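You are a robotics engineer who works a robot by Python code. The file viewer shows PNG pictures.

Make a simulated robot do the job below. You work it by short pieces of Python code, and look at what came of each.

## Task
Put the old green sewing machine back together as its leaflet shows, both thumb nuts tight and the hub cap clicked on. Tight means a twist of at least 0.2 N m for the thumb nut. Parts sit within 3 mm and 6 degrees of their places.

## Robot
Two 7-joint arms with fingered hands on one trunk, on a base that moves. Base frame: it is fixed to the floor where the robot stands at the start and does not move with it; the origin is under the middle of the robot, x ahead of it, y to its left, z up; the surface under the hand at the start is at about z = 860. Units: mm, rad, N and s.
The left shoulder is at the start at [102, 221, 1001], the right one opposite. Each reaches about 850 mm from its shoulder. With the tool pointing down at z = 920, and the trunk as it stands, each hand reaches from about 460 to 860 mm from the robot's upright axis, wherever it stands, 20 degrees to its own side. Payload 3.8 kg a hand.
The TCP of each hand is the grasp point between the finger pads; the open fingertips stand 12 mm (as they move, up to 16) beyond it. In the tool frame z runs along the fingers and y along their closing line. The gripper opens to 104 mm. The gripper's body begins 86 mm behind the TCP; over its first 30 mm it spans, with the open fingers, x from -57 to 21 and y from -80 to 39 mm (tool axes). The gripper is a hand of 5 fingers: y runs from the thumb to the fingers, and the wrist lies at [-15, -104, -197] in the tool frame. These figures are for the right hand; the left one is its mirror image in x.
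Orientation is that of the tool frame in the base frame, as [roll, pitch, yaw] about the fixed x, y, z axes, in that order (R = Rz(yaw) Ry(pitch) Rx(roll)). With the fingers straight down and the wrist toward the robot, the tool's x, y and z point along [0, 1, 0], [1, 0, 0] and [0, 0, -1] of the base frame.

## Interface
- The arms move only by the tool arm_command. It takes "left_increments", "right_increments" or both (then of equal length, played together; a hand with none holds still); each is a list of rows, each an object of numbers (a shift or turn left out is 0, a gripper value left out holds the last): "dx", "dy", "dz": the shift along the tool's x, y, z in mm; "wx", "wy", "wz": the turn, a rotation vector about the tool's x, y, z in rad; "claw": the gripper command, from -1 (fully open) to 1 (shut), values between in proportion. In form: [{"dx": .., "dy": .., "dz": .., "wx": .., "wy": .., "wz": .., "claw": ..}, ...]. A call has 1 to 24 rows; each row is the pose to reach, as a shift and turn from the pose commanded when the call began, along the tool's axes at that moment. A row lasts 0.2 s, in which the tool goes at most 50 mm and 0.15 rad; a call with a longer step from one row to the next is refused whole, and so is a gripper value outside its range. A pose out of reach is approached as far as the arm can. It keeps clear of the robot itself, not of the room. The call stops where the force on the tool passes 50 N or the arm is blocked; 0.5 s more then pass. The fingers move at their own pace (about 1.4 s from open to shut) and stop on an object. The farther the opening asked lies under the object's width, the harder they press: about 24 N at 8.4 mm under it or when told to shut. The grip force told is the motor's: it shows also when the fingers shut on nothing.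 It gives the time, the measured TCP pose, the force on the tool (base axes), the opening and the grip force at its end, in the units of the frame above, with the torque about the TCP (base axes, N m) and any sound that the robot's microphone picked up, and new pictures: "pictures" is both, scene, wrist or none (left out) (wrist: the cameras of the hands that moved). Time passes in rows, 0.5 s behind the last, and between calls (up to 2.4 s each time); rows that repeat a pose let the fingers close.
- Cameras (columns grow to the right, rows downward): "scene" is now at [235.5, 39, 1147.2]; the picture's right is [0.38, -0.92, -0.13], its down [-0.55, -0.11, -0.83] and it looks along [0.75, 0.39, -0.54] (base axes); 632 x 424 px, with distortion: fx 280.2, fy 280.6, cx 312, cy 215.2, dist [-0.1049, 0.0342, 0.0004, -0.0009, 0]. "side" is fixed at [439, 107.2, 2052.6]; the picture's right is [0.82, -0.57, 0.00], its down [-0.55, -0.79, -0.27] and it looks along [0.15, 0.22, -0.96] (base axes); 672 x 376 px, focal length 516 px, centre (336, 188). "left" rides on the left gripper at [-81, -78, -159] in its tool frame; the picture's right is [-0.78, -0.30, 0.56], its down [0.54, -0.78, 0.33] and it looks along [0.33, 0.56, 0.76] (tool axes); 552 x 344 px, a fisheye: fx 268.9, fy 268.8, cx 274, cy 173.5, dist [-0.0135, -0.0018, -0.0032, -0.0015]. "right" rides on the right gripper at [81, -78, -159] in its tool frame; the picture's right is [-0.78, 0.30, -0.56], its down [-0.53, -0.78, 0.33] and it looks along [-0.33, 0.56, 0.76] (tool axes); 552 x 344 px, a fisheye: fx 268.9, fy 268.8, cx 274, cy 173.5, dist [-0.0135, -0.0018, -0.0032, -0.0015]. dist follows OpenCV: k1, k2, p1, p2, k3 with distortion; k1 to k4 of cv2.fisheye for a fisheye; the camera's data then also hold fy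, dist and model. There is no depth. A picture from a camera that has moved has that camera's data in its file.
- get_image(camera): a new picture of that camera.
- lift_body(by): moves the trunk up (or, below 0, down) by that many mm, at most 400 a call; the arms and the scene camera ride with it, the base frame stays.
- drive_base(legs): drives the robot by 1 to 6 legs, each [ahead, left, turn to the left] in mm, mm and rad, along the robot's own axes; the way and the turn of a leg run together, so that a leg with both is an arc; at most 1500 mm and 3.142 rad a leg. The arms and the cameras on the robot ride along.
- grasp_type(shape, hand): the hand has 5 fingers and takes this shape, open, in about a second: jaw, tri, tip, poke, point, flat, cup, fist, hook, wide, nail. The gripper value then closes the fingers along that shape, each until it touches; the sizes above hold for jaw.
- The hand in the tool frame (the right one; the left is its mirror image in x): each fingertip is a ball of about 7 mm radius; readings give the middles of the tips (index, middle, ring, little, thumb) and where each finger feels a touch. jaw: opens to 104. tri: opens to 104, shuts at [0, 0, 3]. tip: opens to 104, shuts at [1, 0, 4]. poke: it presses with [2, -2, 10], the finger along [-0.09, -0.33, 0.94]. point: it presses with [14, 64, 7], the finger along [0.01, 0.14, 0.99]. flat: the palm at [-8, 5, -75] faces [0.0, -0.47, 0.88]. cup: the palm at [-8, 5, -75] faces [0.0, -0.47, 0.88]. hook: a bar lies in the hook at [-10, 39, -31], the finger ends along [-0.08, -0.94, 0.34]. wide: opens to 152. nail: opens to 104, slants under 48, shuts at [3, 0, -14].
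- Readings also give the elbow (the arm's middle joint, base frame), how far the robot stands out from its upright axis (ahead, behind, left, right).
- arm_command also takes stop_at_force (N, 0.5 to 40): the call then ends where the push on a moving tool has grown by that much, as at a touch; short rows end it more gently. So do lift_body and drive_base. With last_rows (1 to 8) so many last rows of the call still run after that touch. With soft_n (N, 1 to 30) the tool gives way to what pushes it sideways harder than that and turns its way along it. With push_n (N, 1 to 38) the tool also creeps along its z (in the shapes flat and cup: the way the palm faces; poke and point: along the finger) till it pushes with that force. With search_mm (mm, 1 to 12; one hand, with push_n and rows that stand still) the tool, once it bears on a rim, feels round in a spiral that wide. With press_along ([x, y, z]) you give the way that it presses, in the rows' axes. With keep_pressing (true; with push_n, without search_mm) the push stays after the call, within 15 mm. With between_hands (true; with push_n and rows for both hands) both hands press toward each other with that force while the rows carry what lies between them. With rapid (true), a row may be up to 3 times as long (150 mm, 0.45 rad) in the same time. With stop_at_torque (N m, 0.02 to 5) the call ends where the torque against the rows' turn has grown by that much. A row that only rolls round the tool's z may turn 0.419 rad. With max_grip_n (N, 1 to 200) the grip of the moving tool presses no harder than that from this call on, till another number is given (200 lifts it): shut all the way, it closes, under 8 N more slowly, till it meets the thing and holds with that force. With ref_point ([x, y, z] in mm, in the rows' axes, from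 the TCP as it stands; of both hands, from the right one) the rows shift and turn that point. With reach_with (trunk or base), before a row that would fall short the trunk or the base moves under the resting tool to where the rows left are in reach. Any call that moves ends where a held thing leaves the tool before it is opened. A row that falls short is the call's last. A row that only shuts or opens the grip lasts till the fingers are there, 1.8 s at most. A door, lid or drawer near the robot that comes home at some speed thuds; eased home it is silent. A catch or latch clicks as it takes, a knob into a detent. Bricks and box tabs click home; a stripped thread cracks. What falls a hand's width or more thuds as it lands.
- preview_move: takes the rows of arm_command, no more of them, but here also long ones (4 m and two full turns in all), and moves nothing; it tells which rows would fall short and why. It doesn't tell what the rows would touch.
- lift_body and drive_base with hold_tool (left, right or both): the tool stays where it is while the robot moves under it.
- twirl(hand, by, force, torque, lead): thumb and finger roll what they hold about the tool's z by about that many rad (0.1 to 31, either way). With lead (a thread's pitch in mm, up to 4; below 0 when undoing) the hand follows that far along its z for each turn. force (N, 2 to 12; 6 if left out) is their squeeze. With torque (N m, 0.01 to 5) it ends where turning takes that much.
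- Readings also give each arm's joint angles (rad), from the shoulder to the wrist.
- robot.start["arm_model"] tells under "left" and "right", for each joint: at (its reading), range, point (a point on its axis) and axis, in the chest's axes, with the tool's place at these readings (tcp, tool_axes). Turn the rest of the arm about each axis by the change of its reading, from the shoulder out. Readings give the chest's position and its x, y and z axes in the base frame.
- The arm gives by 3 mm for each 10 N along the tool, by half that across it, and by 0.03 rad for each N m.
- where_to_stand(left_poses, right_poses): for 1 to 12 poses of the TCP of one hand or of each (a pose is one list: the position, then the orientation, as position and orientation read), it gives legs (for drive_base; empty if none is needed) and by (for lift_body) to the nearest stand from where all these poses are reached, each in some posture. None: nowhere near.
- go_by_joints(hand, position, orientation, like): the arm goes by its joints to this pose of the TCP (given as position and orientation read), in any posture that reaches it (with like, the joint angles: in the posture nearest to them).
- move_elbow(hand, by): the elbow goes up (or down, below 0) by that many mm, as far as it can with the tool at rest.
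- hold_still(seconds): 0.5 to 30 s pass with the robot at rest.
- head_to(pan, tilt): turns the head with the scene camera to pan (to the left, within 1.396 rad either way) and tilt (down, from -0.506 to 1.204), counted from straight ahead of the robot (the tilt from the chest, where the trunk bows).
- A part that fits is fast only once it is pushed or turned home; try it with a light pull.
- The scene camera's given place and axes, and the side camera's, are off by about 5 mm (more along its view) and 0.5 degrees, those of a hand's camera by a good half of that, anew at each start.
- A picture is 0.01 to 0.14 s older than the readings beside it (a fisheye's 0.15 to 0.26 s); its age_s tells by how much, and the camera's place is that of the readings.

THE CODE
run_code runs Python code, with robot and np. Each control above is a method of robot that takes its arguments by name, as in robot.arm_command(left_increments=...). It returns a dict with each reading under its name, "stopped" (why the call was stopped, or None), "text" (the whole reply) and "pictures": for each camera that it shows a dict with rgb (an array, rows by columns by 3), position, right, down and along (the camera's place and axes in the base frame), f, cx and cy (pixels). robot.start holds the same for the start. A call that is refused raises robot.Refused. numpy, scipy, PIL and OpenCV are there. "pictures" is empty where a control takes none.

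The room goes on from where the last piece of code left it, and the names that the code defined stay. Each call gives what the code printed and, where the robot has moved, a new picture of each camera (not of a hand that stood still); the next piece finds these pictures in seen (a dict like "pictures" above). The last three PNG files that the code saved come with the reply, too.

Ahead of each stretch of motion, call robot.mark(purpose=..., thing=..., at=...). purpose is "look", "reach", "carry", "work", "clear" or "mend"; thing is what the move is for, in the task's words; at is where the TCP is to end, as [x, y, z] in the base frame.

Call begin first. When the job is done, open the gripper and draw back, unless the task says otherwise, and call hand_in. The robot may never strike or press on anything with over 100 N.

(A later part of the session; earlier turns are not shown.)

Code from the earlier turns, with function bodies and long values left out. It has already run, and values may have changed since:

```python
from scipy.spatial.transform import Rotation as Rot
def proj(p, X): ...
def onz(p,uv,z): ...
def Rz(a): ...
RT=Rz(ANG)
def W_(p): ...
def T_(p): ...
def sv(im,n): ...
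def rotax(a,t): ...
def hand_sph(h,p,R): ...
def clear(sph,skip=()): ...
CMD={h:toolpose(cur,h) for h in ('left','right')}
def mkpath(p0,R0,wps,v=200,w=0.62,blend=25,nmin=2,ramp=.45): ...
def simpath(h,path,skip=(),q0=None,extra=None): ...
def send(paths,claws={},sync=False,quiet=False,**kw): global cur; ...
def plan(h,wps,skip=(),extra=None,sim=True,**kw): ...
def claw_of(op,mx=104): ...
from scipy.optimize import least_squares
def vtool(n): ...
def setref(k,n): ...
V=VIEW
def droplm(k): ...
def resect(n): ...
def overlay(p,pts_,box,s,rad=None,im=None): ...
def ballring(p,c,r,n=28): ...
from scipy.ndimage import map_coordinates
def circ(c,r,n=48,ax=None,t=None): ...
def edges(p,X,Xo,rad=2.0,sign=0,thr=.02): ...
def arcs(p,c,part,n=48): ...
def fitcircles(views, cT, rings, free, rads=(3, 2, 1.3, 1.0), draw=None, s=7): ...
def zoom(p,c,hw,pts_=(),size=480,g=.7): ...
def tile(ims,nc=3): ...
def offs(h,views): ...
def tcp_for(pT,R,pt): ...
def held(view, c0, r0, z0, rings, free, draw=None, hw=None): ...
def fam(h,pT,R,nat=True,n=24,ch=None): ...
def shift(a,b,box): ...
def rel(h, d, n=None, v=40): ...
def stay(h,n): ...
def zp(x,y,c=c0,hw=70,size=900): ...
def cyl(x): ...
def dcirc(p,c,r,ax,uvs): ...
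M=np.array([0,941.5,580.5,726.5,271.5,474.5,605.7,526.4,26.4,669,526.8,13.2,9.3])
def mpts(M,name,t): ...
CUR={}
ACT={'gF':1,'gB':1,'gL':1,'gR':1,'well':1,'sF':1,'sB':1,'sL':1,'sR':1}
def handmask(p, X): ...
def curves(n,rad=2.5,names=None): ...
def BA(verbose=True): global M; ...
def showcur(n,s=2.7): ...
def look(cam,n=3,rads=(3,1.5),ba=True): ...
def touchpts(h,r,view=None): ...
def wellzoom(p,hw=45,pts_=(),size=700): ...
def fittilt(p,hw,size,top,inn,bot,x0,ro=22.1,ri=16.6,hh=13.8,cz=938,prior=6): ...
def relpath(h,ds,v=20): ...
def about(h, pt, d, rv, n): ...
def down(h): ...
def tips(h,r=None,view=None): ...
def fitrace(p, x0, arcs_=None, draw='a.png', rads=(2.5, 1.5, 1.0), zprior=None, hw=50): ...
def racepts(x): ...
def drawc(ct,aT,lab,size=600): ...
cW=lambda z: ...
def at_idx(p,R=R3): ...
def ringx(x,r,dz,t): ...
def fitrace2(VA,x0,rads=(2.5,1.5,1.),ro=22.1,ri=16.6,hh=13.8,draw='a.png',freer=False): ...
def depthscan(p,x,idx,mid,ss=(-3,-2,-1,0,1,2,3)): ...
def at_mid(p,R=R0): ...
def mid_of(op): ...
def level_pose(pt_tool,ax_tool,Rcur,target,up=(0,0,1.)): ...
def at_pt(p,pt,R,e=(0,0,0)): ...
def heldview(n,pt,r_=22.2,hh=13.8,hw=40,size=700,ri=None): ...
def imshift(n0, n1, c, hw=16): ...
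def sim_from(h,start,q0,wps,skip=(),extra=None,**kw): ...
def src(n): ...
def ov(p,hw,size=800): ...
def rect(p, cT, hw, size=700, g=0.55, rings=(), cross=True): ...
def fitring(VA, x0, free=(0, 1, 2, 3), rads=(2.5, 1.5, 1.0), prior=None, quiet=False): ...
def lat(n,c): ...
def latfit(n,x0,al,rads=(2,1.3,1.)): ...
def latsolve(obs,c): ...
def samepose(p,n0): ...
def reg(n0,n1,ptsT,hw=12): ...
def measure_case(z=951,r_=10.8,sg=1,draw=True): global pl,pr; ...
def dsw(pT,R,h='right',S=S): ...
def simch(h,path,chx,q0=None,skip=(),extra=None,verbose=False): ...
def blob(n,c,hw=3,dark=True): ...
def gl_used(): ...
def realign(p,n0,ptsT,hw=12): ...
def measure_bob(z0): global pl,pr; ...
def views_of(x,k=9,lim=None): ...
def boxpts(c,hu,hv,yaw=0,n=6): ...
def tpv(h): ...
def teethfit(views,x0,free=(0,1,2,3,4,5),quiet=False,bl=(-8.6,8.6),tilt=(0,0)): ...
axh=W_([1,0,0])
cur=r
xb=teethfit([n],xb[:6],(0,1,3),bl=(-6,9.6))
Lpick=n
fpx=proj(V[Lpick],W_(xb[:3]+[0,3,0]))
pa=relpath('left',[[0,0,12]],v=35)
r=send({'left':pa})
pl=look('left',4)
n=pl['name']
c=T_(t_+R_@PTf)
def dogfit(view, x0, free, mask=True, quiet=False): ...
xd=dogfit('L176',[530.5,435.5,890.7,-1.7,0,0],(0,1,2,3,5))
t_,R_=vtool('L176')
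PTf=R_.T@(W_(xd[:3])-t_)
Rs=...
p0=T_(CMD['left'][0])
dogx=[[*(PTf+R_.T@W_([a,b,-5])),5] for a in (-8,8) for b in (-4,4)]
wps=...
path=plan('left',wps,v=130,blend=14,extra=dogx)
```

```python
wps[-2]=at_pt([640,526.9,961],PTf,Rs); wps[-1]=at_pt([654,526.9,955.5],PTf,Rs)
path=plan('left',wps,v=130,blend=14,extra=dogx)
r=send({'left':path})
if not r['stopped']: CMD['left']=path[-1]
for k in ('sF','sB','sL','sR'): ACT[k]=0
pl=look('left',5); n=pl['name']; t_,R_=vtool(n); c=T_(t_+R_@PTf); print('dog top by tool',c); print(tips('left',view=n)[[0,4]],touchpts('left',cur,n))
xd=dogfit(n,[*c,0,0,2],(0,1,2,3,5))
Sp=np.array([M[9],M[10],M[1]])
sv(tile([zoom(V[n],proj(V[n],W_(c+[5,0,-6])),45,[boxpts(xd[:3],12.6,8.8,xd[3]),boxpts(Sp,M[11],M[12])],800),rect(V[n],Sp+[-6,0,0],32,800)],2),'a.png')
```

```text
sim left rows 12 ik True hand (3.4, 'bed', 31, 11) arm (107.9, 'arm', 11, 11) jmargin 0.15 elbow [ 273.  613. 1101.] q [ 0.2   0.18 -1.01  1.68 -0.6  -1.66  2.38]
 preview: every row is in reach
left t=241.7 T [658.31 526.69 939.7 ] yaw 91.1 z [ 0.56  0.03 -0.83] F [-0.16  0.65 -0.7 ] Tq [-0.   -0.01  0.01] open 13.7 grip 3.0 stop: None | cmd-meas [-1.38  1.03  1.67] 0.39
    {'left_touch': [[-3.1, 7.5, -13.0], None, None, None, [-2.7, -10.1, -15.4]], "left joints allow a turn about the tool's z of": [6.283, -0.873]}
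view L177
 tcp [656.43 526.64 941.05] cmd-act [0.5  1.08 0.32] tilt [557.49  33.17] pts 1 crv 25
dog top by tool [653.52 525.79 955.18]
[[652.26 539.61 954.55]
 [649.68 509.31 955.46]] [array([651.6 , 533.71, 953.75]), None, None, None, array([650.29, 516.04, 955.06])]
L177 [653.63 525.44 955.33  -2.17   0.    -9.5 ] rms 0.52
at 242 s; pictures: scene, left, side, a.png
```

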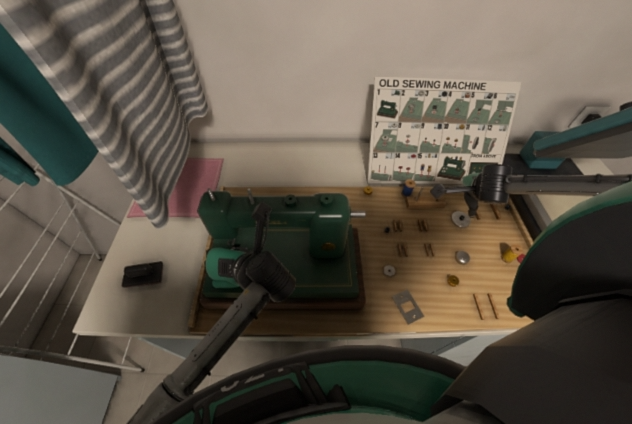

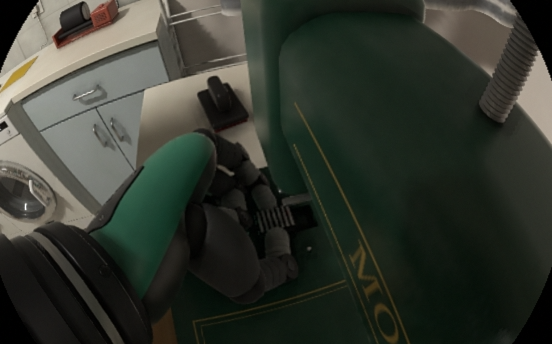

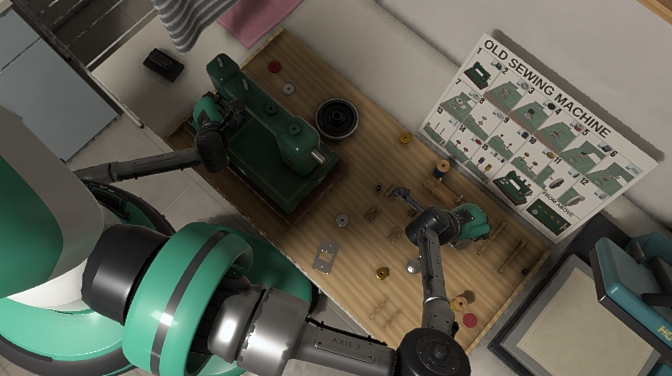

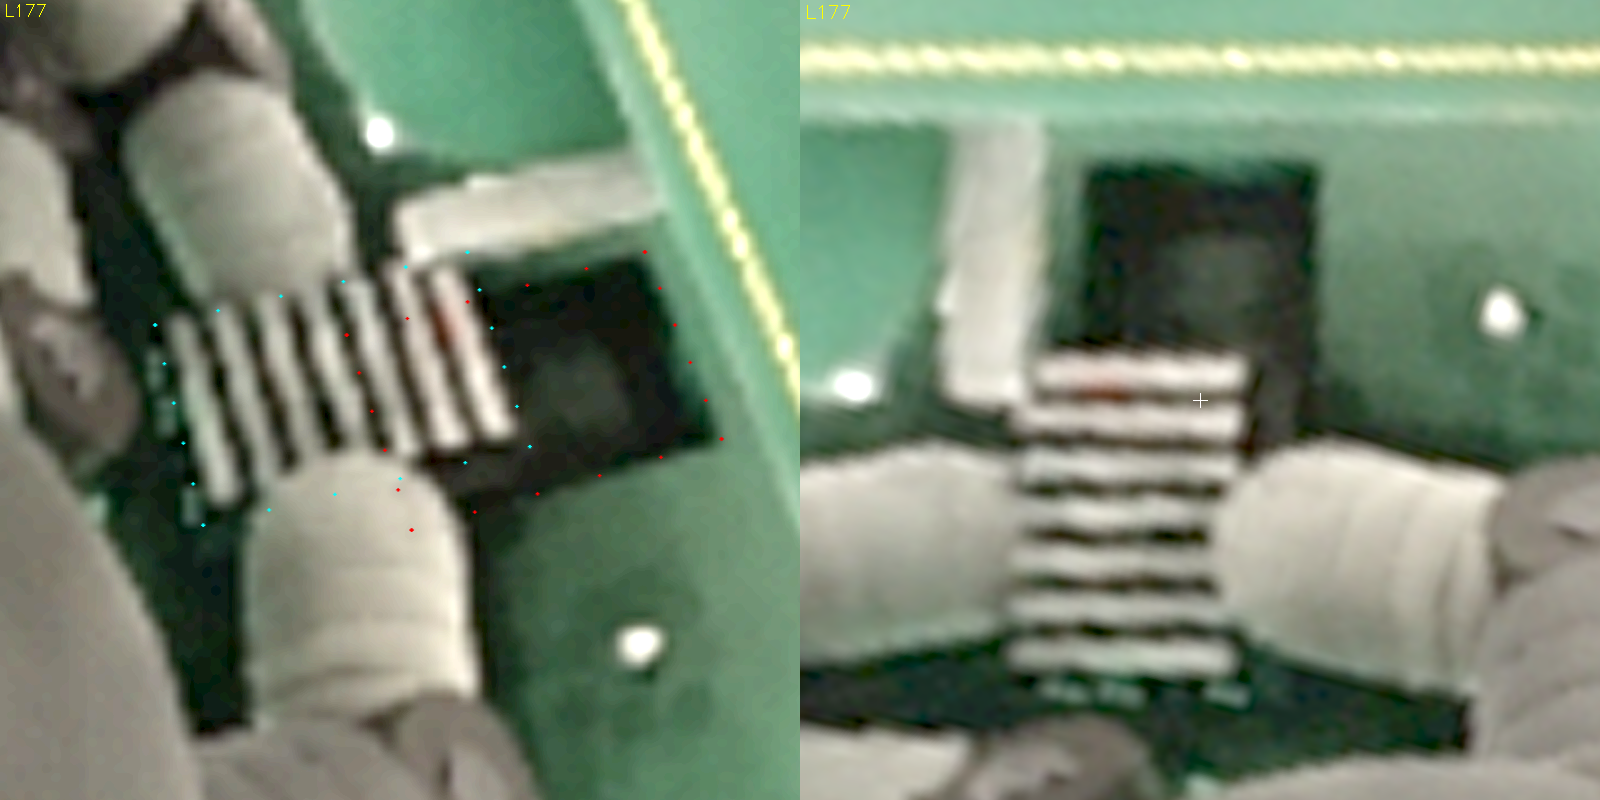

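```python
p_,R0=CMD['left']; R1=Rot.from_rotvec(np.array([0,0,1.])*np.radians(1.1)).as_matrix()@R0
b0=p_+R0@PTf-R1@PTf
pa=mkpath(p_,R0,[(b0+W_([5.5,1.3,-2.0]),R1),(b0+W_([5.8,1.3,-4.2]),R1)],v=14,blend=1,ramp=.2)
r=send({'left':pa},stop_at_force=2.5)
if not r['stopped']: CMD['left']=pa[-1]
def dogmeas():
    global pl,n,xd,t_,R_
    pl=look('left',5); n=pl['name']; t_,R_=vtool(n); c=T_(t_+R_@PTf); print('dog top by tool',c); print(tips('left',view=n)[[0,4]],touchpts('left',cur,n))
    xd=dogfit2(n,[*c,0,0,0],(0,1,2,3))
    print('slot',slotfit(n))
    sv(tile([zoom(V[n],proj(V[n],W_(c+[5,0,-6])),45,[boxpts(xd[:3],12.6,8.8,xd[3]),boxpts(Sp,M[11],M[12])],800),rect(V[n],Sp+[-6,0,0],26,800)],2),'a.png')
def dogfit2(view,x0,free,quiet=False):
    p=V[view]; G=p['rgb'].astype(float).mean(2); x0=np.array(x0,float); free=list(free)
    a,b=np.meshgrid(np.linspace(-12.0,12.0,97),np.linspace(-9.1,9.1,61),indexing='ij'); a=a.ravel(); b=b.ravel()
    k=~((b<-4.5)&(a>-9)&(a<4.5))&~((b>8.2)&(a>-9))&~((b>5)&(a>-2)); a,b=a[k],b[k]
    mdl=sum(np.exp(-.5*((a-k*3.52)/.85)**2) for k in range(-3,4))/(1+np.exp((np.abs(b)-8.38)/.35)); m_=(mdl-mdl.mean())/mdl.std()
    def f(y):
        x=x0.copy(); x[free]+=y; Rm=Rz(np.radians(x[3]))@rotax([0,1,0],-np.radians(x[4]))@rotax([1,0,0],np.radians(x[5]))
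        X=(x[:3]+np.c_[a,b,0*a]@Rm.T)@RT.T; uv=proj(p,X); I=map_coordinates(G,[uv[:,1],uv[:,0]],order=3); return (I-I.mean())/I.std()-m_
    so=least_squares(f,np.zeros(len(free)),jac='3-point',loss='soft_l1'); x=x0.copy(); x[free]+=so.x
    if not quiet: print(view,x.round(2),'rms %.2f'%np.sqrt((so.fun**2).mean()))
    return x
def lineedge(n,A,B,out,sg,rad=2,k=10):
    X=np.linspace(A,B,k)@RT.T; uv,nr,ok=edges(V[n],X,X+W_(out),rad,sg); return np.array([T_(onz(V[n],q,A[2])) for q in uv[ok]]).reshape(-1,3)
def slotfit(n,u0=4):
    u,v,z=Sp; a=lineedge(n,[u+u0,v-9.3,z],[u+12,v-9.3,z],[0,-1,0],1); b=lineedge(n,[u+u0+3,v+9.3,z],[u+12,v+9.3,z],[0,1,0],1); c=lineedge(n,[u+13.3,v-8,z],[u+13.3,v+8,z],[1,0,0],1)
    return 'right %.2f left %.2f far %.2f'%(np.median(a[:,1]),np.median(b[:,1]),np.median(c[:,0]))
dogmeas(); print('before',slotfit('L177',0)); dogfit2('L177',[653.6,525.5,955.2,0,0,0],(0,1,2,3)); dogfit2('L174',[529.9,436.8,881.7,0,0,0],(0,1,2,3))
```

```text
left t=243.0 T [661.73 529.09 937.7 ] yaw 92.4 z [ 0.56  0.04 -0.83] F [ 0.76  0.65 -0.1 ] Tq [-0.02 -0.03  0.  ] open 13.7 grip 3.0 stop: None | cmd-meas [ 0.98 -0.02 -0.53] 0.12
    {'left_touch': [[-3.0, 7.8, -13.0], None, None, None, [-3.1, -10.2, -15.6]], "left joints allow a turn about the tool's z of": [6.283, -1.047]}
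view L178
 tcp [662.55 528.89 937.4 ] cmd-act [ 0.16  0.19 -0.23] tilt [557.53  46.49] pts 1 crv 23
dog top by tool [659.65 527.96 951.53]
[[658.05 541.75 950.9 ]
 [656.2  511.4  951.81]] [array([657.45, 536.14, 950.06]), None, None, None, array([656.87, 518.04, 951.8 ])]
L178 [659.77 528.57 951.58  -1.19   0.     0.  ] rms 0.46
slot right 517.47 left 536.45 far nan
before right 517.37 left 536.41 far 683.26
L177 [653.62 526.18 955.17  -1.41   0.     0.  ] rms 0.47
L174 [529.88 437.12 881.17  -1.3    0.     0.  ] rms 0.42
at 243 s; pictures: scene, left, side, a.png
```

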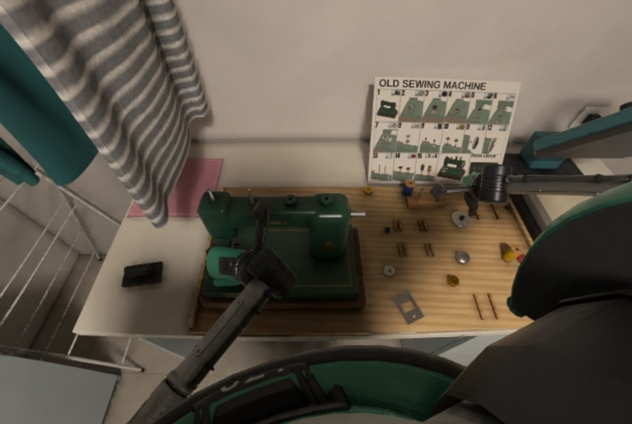

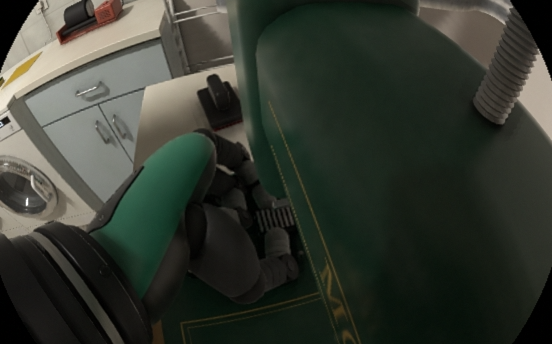

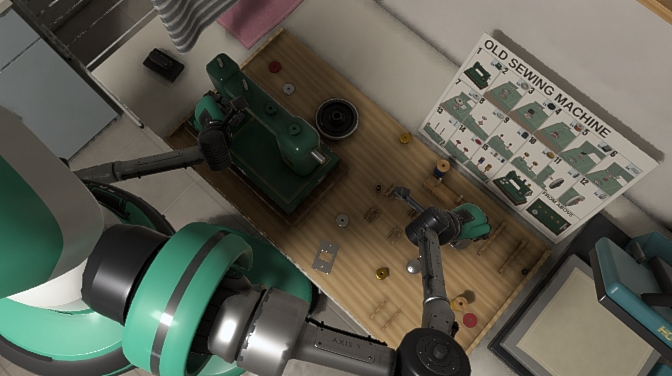

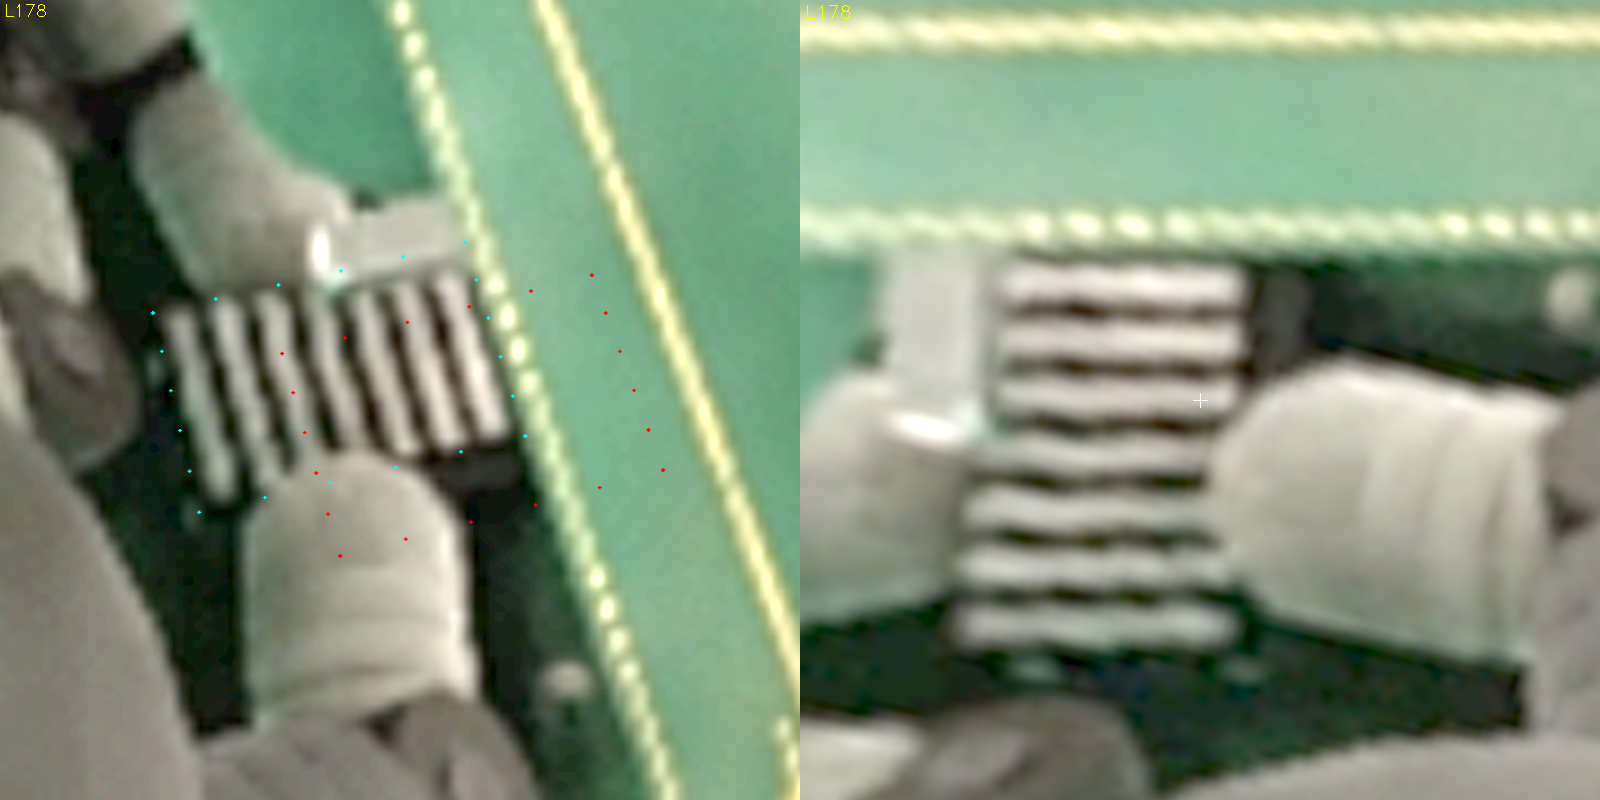

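```python
p_,R0=CMD['left']; R1=Rot.from_rotvec(np.array([0,0,1.])*np.radians(1.0)).as_matrix()@R0
b0=p_+R0@PTf-R1@PTf
pa=mkpath(p_,R0,[(b0+W_([0.3,-1.8,-0.1]),R1)],v=6,ramp=.2)
r=send({'left':pa},stop_at_force=3)
if not r['stopped']: CMD['left']=pa[-1]
dogmeas()
def pinpx(n): 
    c=blob(n,proj(V[n],W_([669.5,500.3,946.5])),3,dark=False); return T_(onz(V[n],c,946.5))
print([pinpx(k) for k in ('L177','L178',n)])
print('bottom edge',lineedge(n,[667,518.2,942.3],[671.5,518.2,942.3],[0,-1,0],-1,2.5,8)[:,1])
```

```text
left t=243.8 T [662.09 527.98 937.4 ] yaw 93.3 z [ 0.56  0.05 -0.83] F [ 0.12  0.08 -0.3 ] Tq [-0.01  0.    0.  ] open 13.7 grip 2.6 stop: None | cmd-meas [ 0.9  -0.66 -0.33] 0.28
    {'left_touch': [[-2.8, 8.6, -12.3], None, None, None, [-3.7, -10.9, -15.2]], "left joints allow a turn about the tool's z of": [6.283, -1.047]}
view L179
 tcp [662.93 528.65 937.9 ] cmd-act [ 0.07 -1.32 -0.83] tilt [556.06  53.07] pts 1 crv 22
dog top by tool [660.05 527.69 952.03]
[[658.29 541.46 951.4 ]
 [656.8  511.09 952.32]] [array([657.93, 536.67, 949.89]), None, None, None, array([658.16, 517.08, 952.29])]
L179 [660.2  528.64 951.58  -0.33   0.     0.  ] rms 0.66
slot right 518.37 left 535.95 far 684.20
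[array([670.33, 501.47, 946.5 ]), array([670.5 , 501.64, 946.5 ]), array([670.49, 502.  , 946.5 ])]
bottom edge [516.52 519.08]
at 244 s; pictures: scene, side, a.png
```

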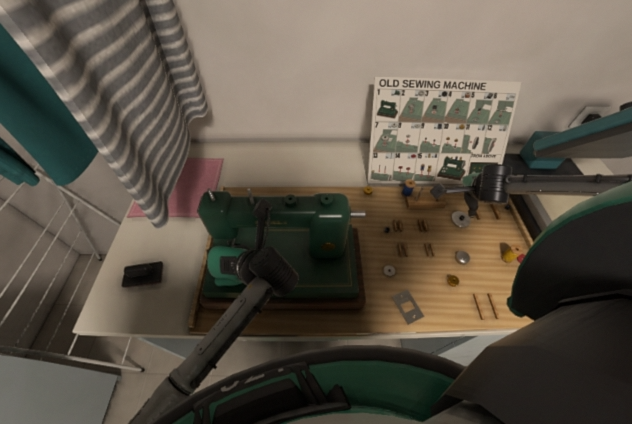

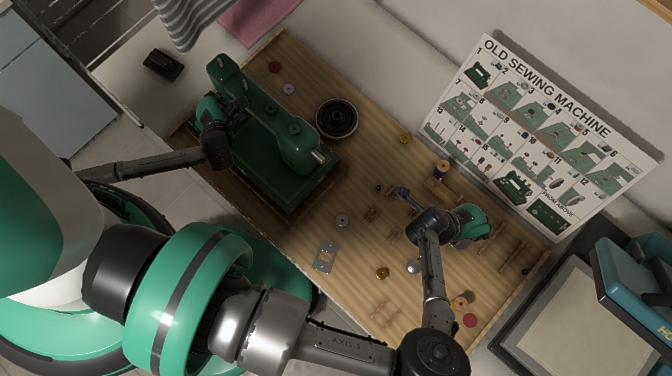

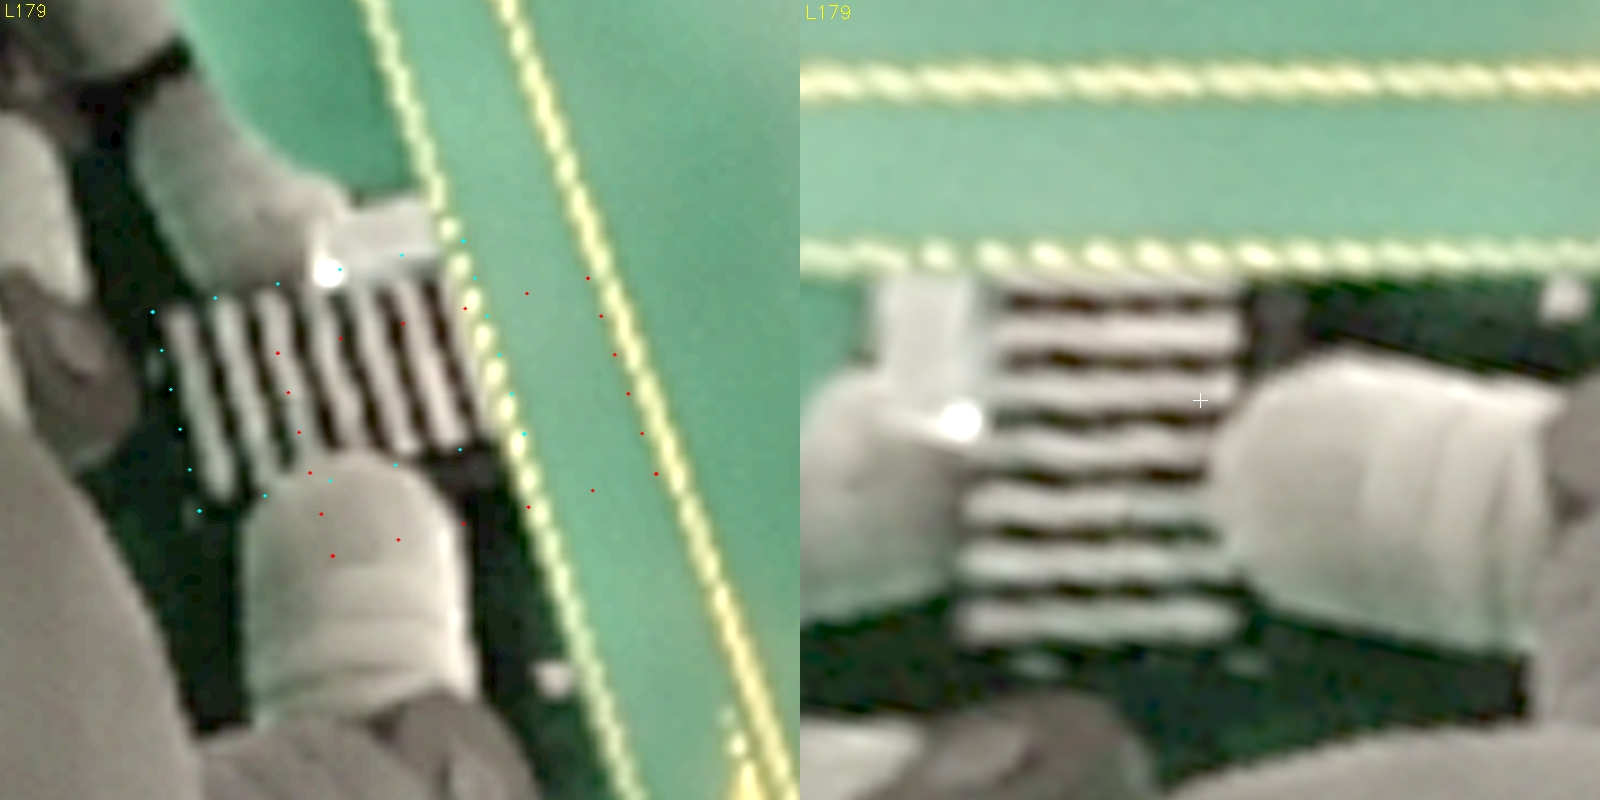

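```python
pa=rel('left',[-0.2,-0.9,-0.2],2)
r=send({'left':pa+[pa[-1]]}); CMD['left']=pa[-1]
dogmeas(); print(pinpx(n))
def goldv(n): 
    return [np.median([T_(onz(V[n],q,M[1]))[1] for q in c[2]]).round(2) for c in CUR[n] if c[0]=='gL']
print([goldv(k) for k in ('L177','L178','L179',n)])
```

```text
left t=244.5 T [661.71 527.66 937.3 ] yaw 93.2 z [ 0.56  0.05 -0.83] F [ 0.4   0.42 -0.2 ] Tq [-0.02  0.04  0.  ] open 13.7 grip 2.8 stop: None | cmd-meas [ 1.08 -1.24 -0.43] 0.38
    {'left_touch': [[-3.0, 7.8, -12.8], None, None, None, [-3.1, -10.2, -14.8]], "left joints allow a turn about the tool's z of": [6.283, -1.047]}
view L180
 tcp [663.4  527.31 937.14] cmd-act [-0.61 -0.89 -0.27] tilt [556.04  53.41] pts 1 crv 22
dog top by tool [660.52 526.35 951.27]
[[658.76 540.12 950.65]
 [657.28 509.75 951.56]] [array([658.33, 534.51, 949.64]), None, None, None, array([658.32, 516.44, 950.88])]
L180 [660.73 527.87 949.55  -0.31   0.     0.  ] rms 0.60
slot right 518.22 left 535.07 far 682.11
[671.42 500.66 946.5 ]
[[np.float64(472.72)], [np.float64(472.71)], [np.float64(472.71)], [np.float64(472.73)]]
at 245 s; pictures: scene, side, a.png
```

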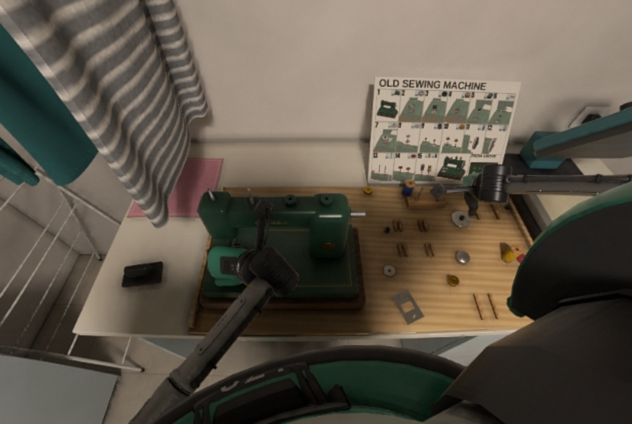

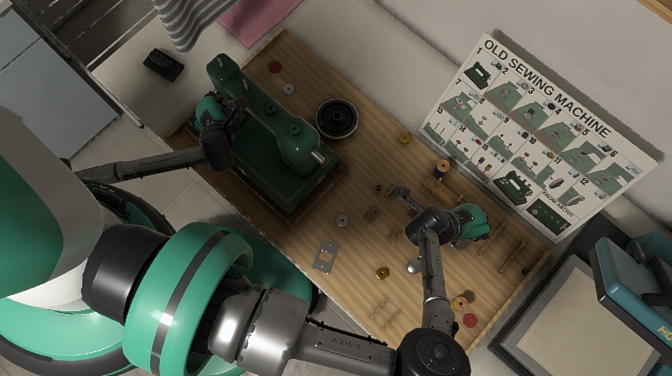

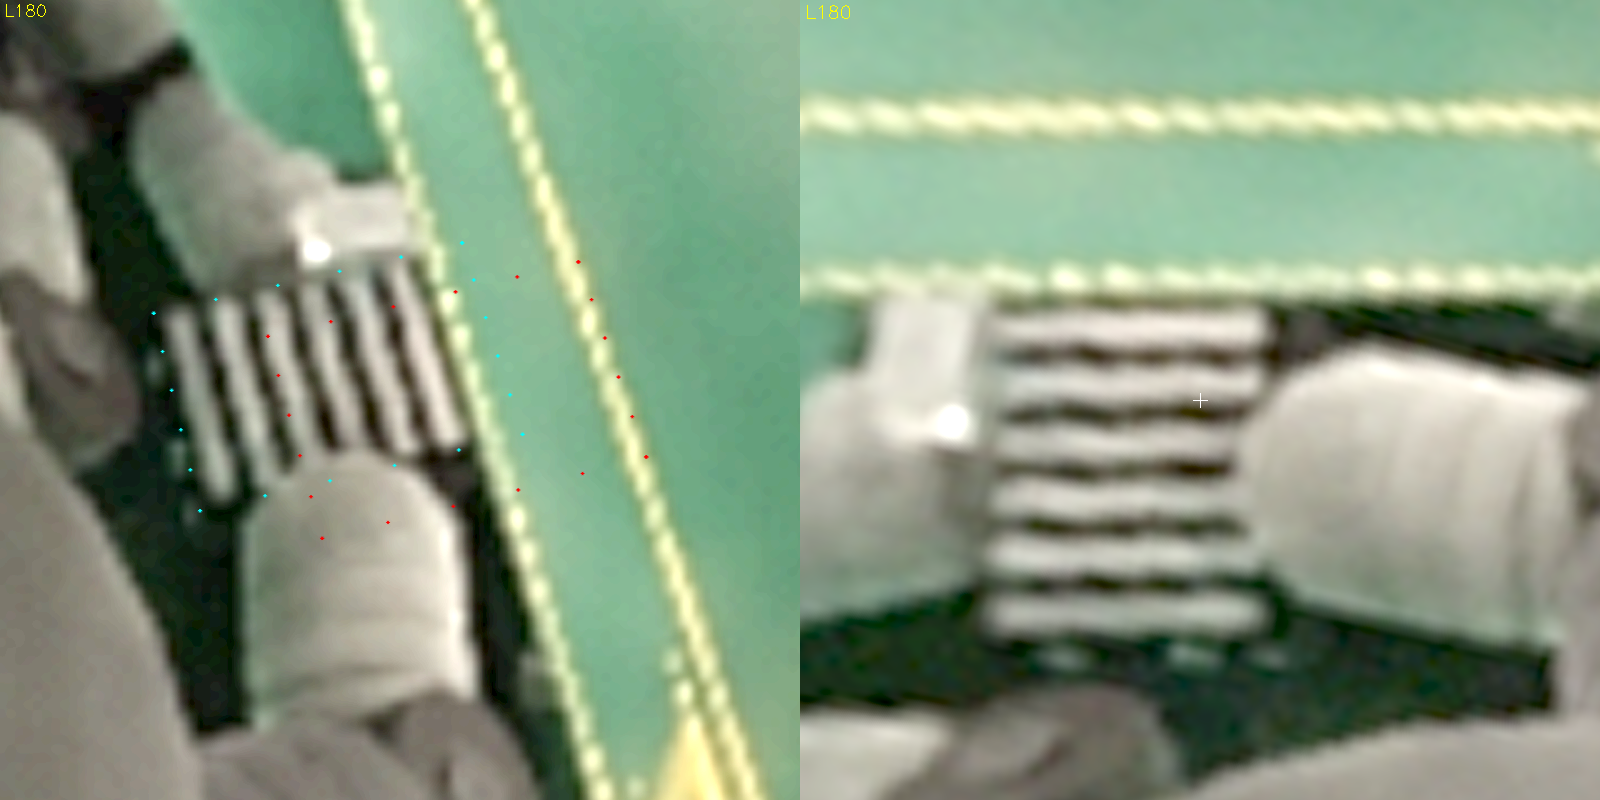

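```python
robot.mark(purpose='work',thing='feed dog',at=[float(x) for x in CMD['left'][0]])
r=send({'left':stay('left',1)},{'left':claw_of(25)},max_grip_n=8)
pl=look('left',5); n=pl['name']; t_,R_=vtool(n); print(tips('left',view=n)[[0,4]],touchpts('left',cur,n))
sv(tile([zoom(V[n],proj(V[n],W_([665,527,945])),45,[boxpts([660.6,526.9,951.2],12.6,8.8,0),boxpts(Sp,M[11],M[12])],800),rect(V[n],Sp+[-6,0,0],26,800)],2),'a.png')
```

```text
left t=246.0 T [661.61 527.68 937.3 ] yaw 93.2 z [ 0.56  0.05 -0.83] F [-0.55  0.74  0.1 ] Tq [ 0.01 -0.   -0.03] open 25.2 grip 0.1 stop: None | cmd-meas [ 1.18 -1.26 -0.43] 0.38
    {'left_mean force': [-0.22, -0.01, 0.11], 'right_mean force': [0.04, 0.01, -0.1], "left joints allow a turn about the tool's z of": [6.283, -1.047]}
view L181
 tcp [663.41 527.32 937.26] cmd-act [-0.62 -0.9  -0.39] tilt [556.19  53.25] pts 1 crv 22
[[656.6  547.18 948.55]
 [658.26 505.44 950.48]] []
at 246 s; pictures: scene, left, side, a.png
```

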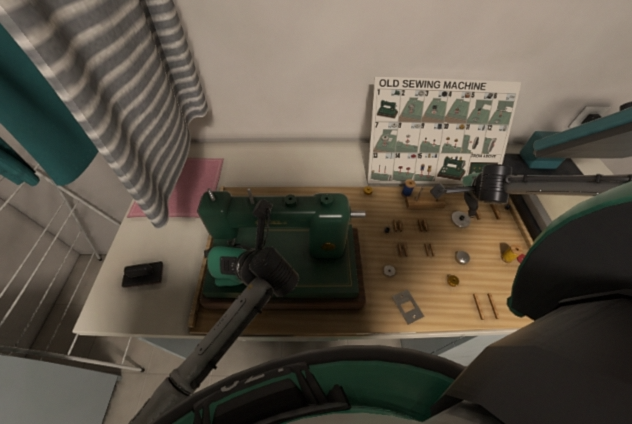

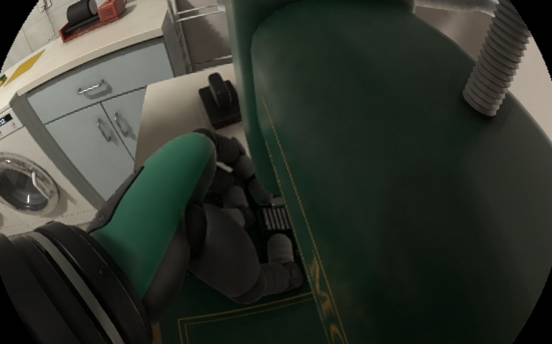

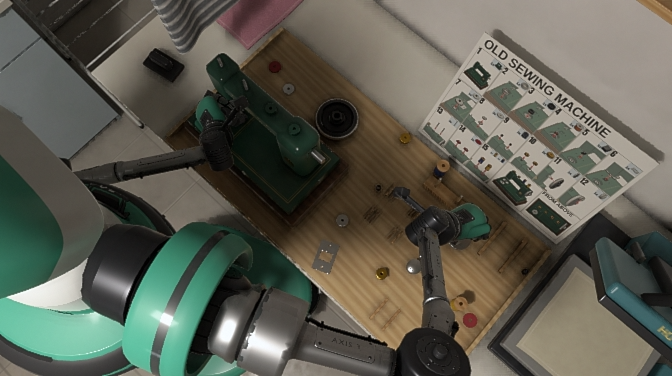

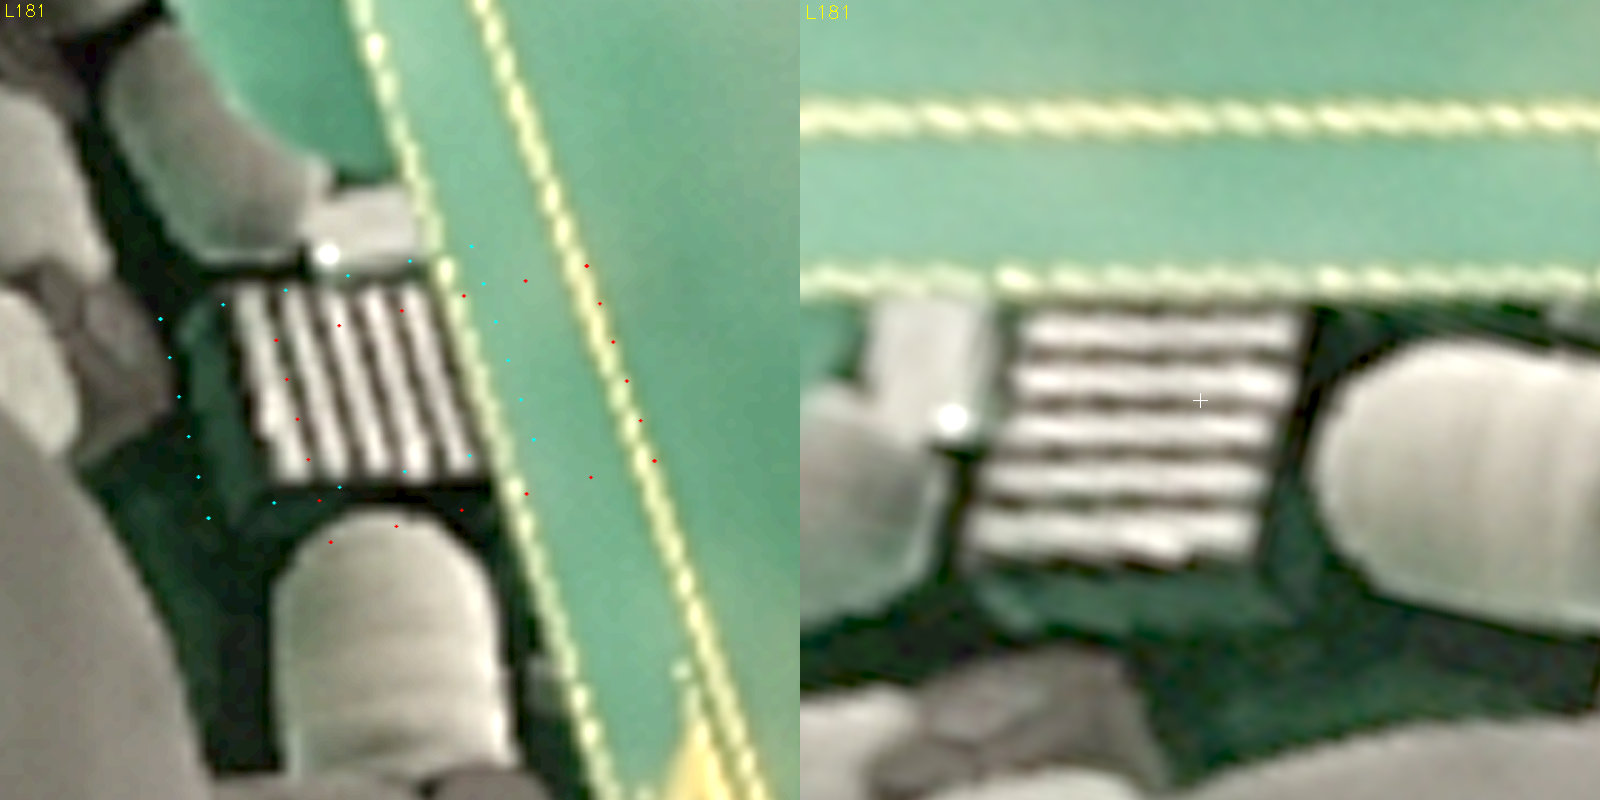

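```python
p_,R0=CMD['left']
pb=relpath('left',[[-19,0.3,0.6]],v=45)
r=send({'left':pb+[pb[-1]]*2},{'left':[claw_of(25)]*(len(pb)-1)+[claw_of(1)]*3}); CMD['left']=pb[-1]
pl=look('left',4); n=pl['name']; t_,R_=vtool(n); print(tips('left',view=n)[[0,4]],touchpts('left',cur,n))
def dogfit3(view,x0,free):
    p=V[view]; G=p['rgb'].astype(float).mean(2); x0=np.array(x0,float); free=list(free)
    a,b=np.meshgrid(np.linspace(-12.0,12.0,97),np.linspace(-9.1,9.1,61),indexing='ij'); a=a.ravel(); b=b.ravel()
    mdl=sum(np.exp(-.5*((a-k*3.52)/.85)**2) for k in range(-3,4))/(1+np.exp((np.abs(b)-8.38)/.35)); m_=(mdl-mdl.mean())/mdl.std()
    def f(y):
        x=x0.copy(); x[free]+=y; Rm=Rz(np.radians(x[3]))@rotax([0,1,0],-np.radians(x[4]))@rotax([1,0,0],np.radians(x[5]))
        X=(x[:3]+np.c_[a,b,0*a]@Rm.T)@RT.T; uv=proj(p,X); I=map_coordinates(G,[uv[:,1],uv[:,0]],order=3); return (I-I.mean())/I.std()-m_
    so=least_squares(f,np.zeros(len(free)),jac='3-point',loss='soft_l1'); x=x0.copy(); x[free]+=so.x; print(view,x.round(2),'rms %.2f'%np.sqrt((so.fun**2).mean())); return x
xd=dogfit3(n,[663.5,527,949,0,-19,0],(0,1,2,3,4))
sv(tile([zoom(V[n],proj(V[n],W_([660,527,945])),45,[boxpts(Sp,M[11],M[12])],800),rect(V[n],Sp+[-10,0,0],32,800)],2),'a.png')
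```

```text
left t=247.7 T [643.49 527.8  938.5 ] yaw 93.2 z [ 0.56  0.05 -0.83] F [ 0.53  0.08 -0.7 ] Tq [-0.01 -0.02  0.01] open 2.2 grip 0.1 stop: None | cmd-meas [ 0.31 -1.08 -1.03] 0.38
    {'left_mean force': [0.16, 0.03, 0.26], 'right_mean force': [-0.27, 0.06, 0.13], "left joints allow a turn about the tool's z of": [6.283, -0.873]}
view L182
 tcp [644.14 527.27 937.81] cmd-act [-0.34 -0.55 -0.34] tilt [556.01  53.26] pts 1 crv 29
[[639.75 531.09 950.91]
 [638.49 514.68 951.06]] []
L182 [665.   527.86 947.2   -0.15 -24.77   0.  ] rms 0.41
at 248 s; pictures: scene, left, side, a.png
```

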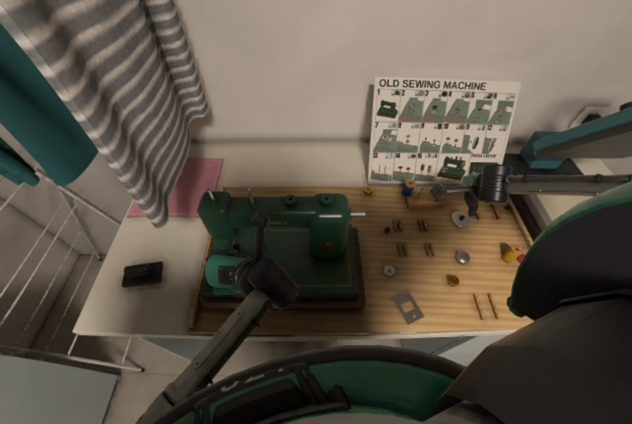

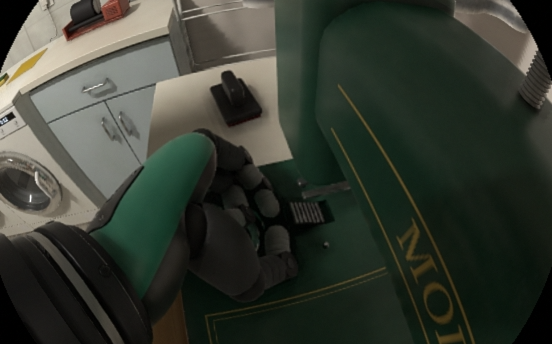

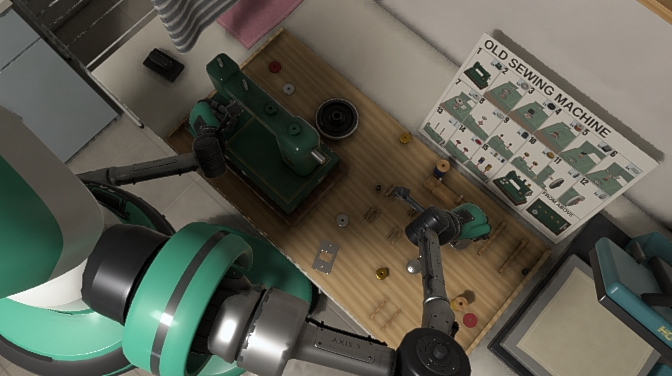

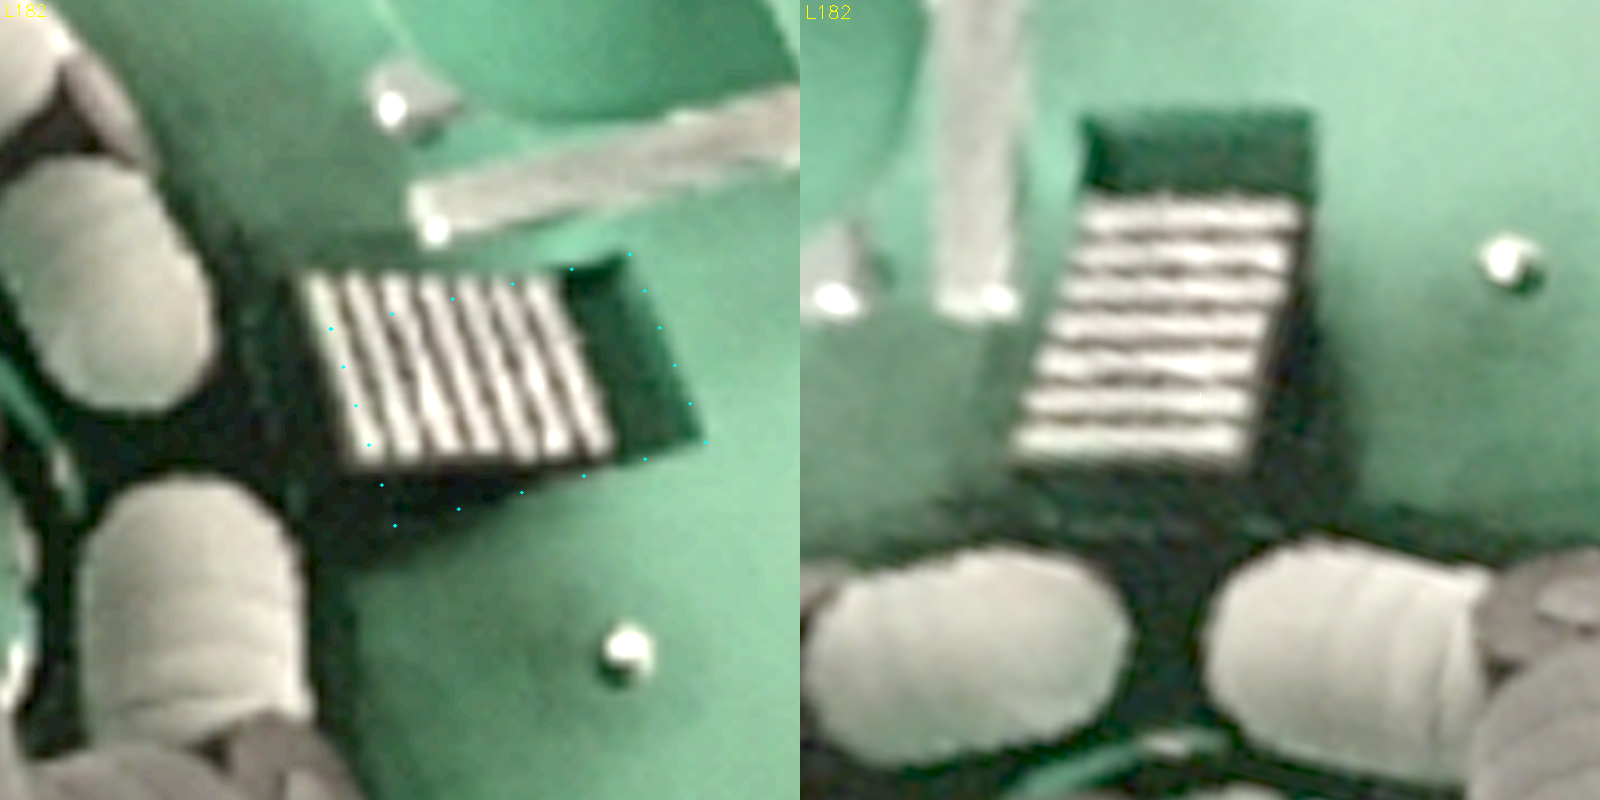

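```python
pa=relpath('left',[[2,3.5,0],[13.3,3.6,0]],v=14)
r=send({'left':pa},stop_at_force=4)
if not r['stopped']: CMD['left']=pa[-1]
pl=look('left',4); n=pl['name']; t_,R_=vtool(n); print(tips('left',view=n)[[0,4]],touchpts('left',cur,n)); print(r['text'][-200:] if 'sound' in r['text'] else '')
sv(tile([zoom(V[n],proj(V[n],W_([660,527,945])),45,[boxpts(Sp,M[11],M[12])],800),rect(V[n],Sp+[-10,0,0],32,800)],2),'a.png')
```

```text
left t=249.6 T [657.89 530.68 938.3 ] yaw 93.2 z [ 0.56  0.05 -0.83] F [-0.71 -0.86  0.9 ] Tq [ 0.02 -0.    0.03] open 0.1 grip 8.4 stop: None | cmd-meas [-0.79 -0.36 -0.83] 0.38
    {"left joints allow a turn about the tool's z of": [6.283, -0.873]}
view L183
 tcp [657.75 530.51 938.28] cmd-act [-0.66 -0.18 -0.81] tilt [556.43  53.01] pts 1 crv 22
[[653.1  532.98 952.56]
 [651.23 522.87 951.99]] []
at 250 s; pictures: scene, left, side, a.png
```

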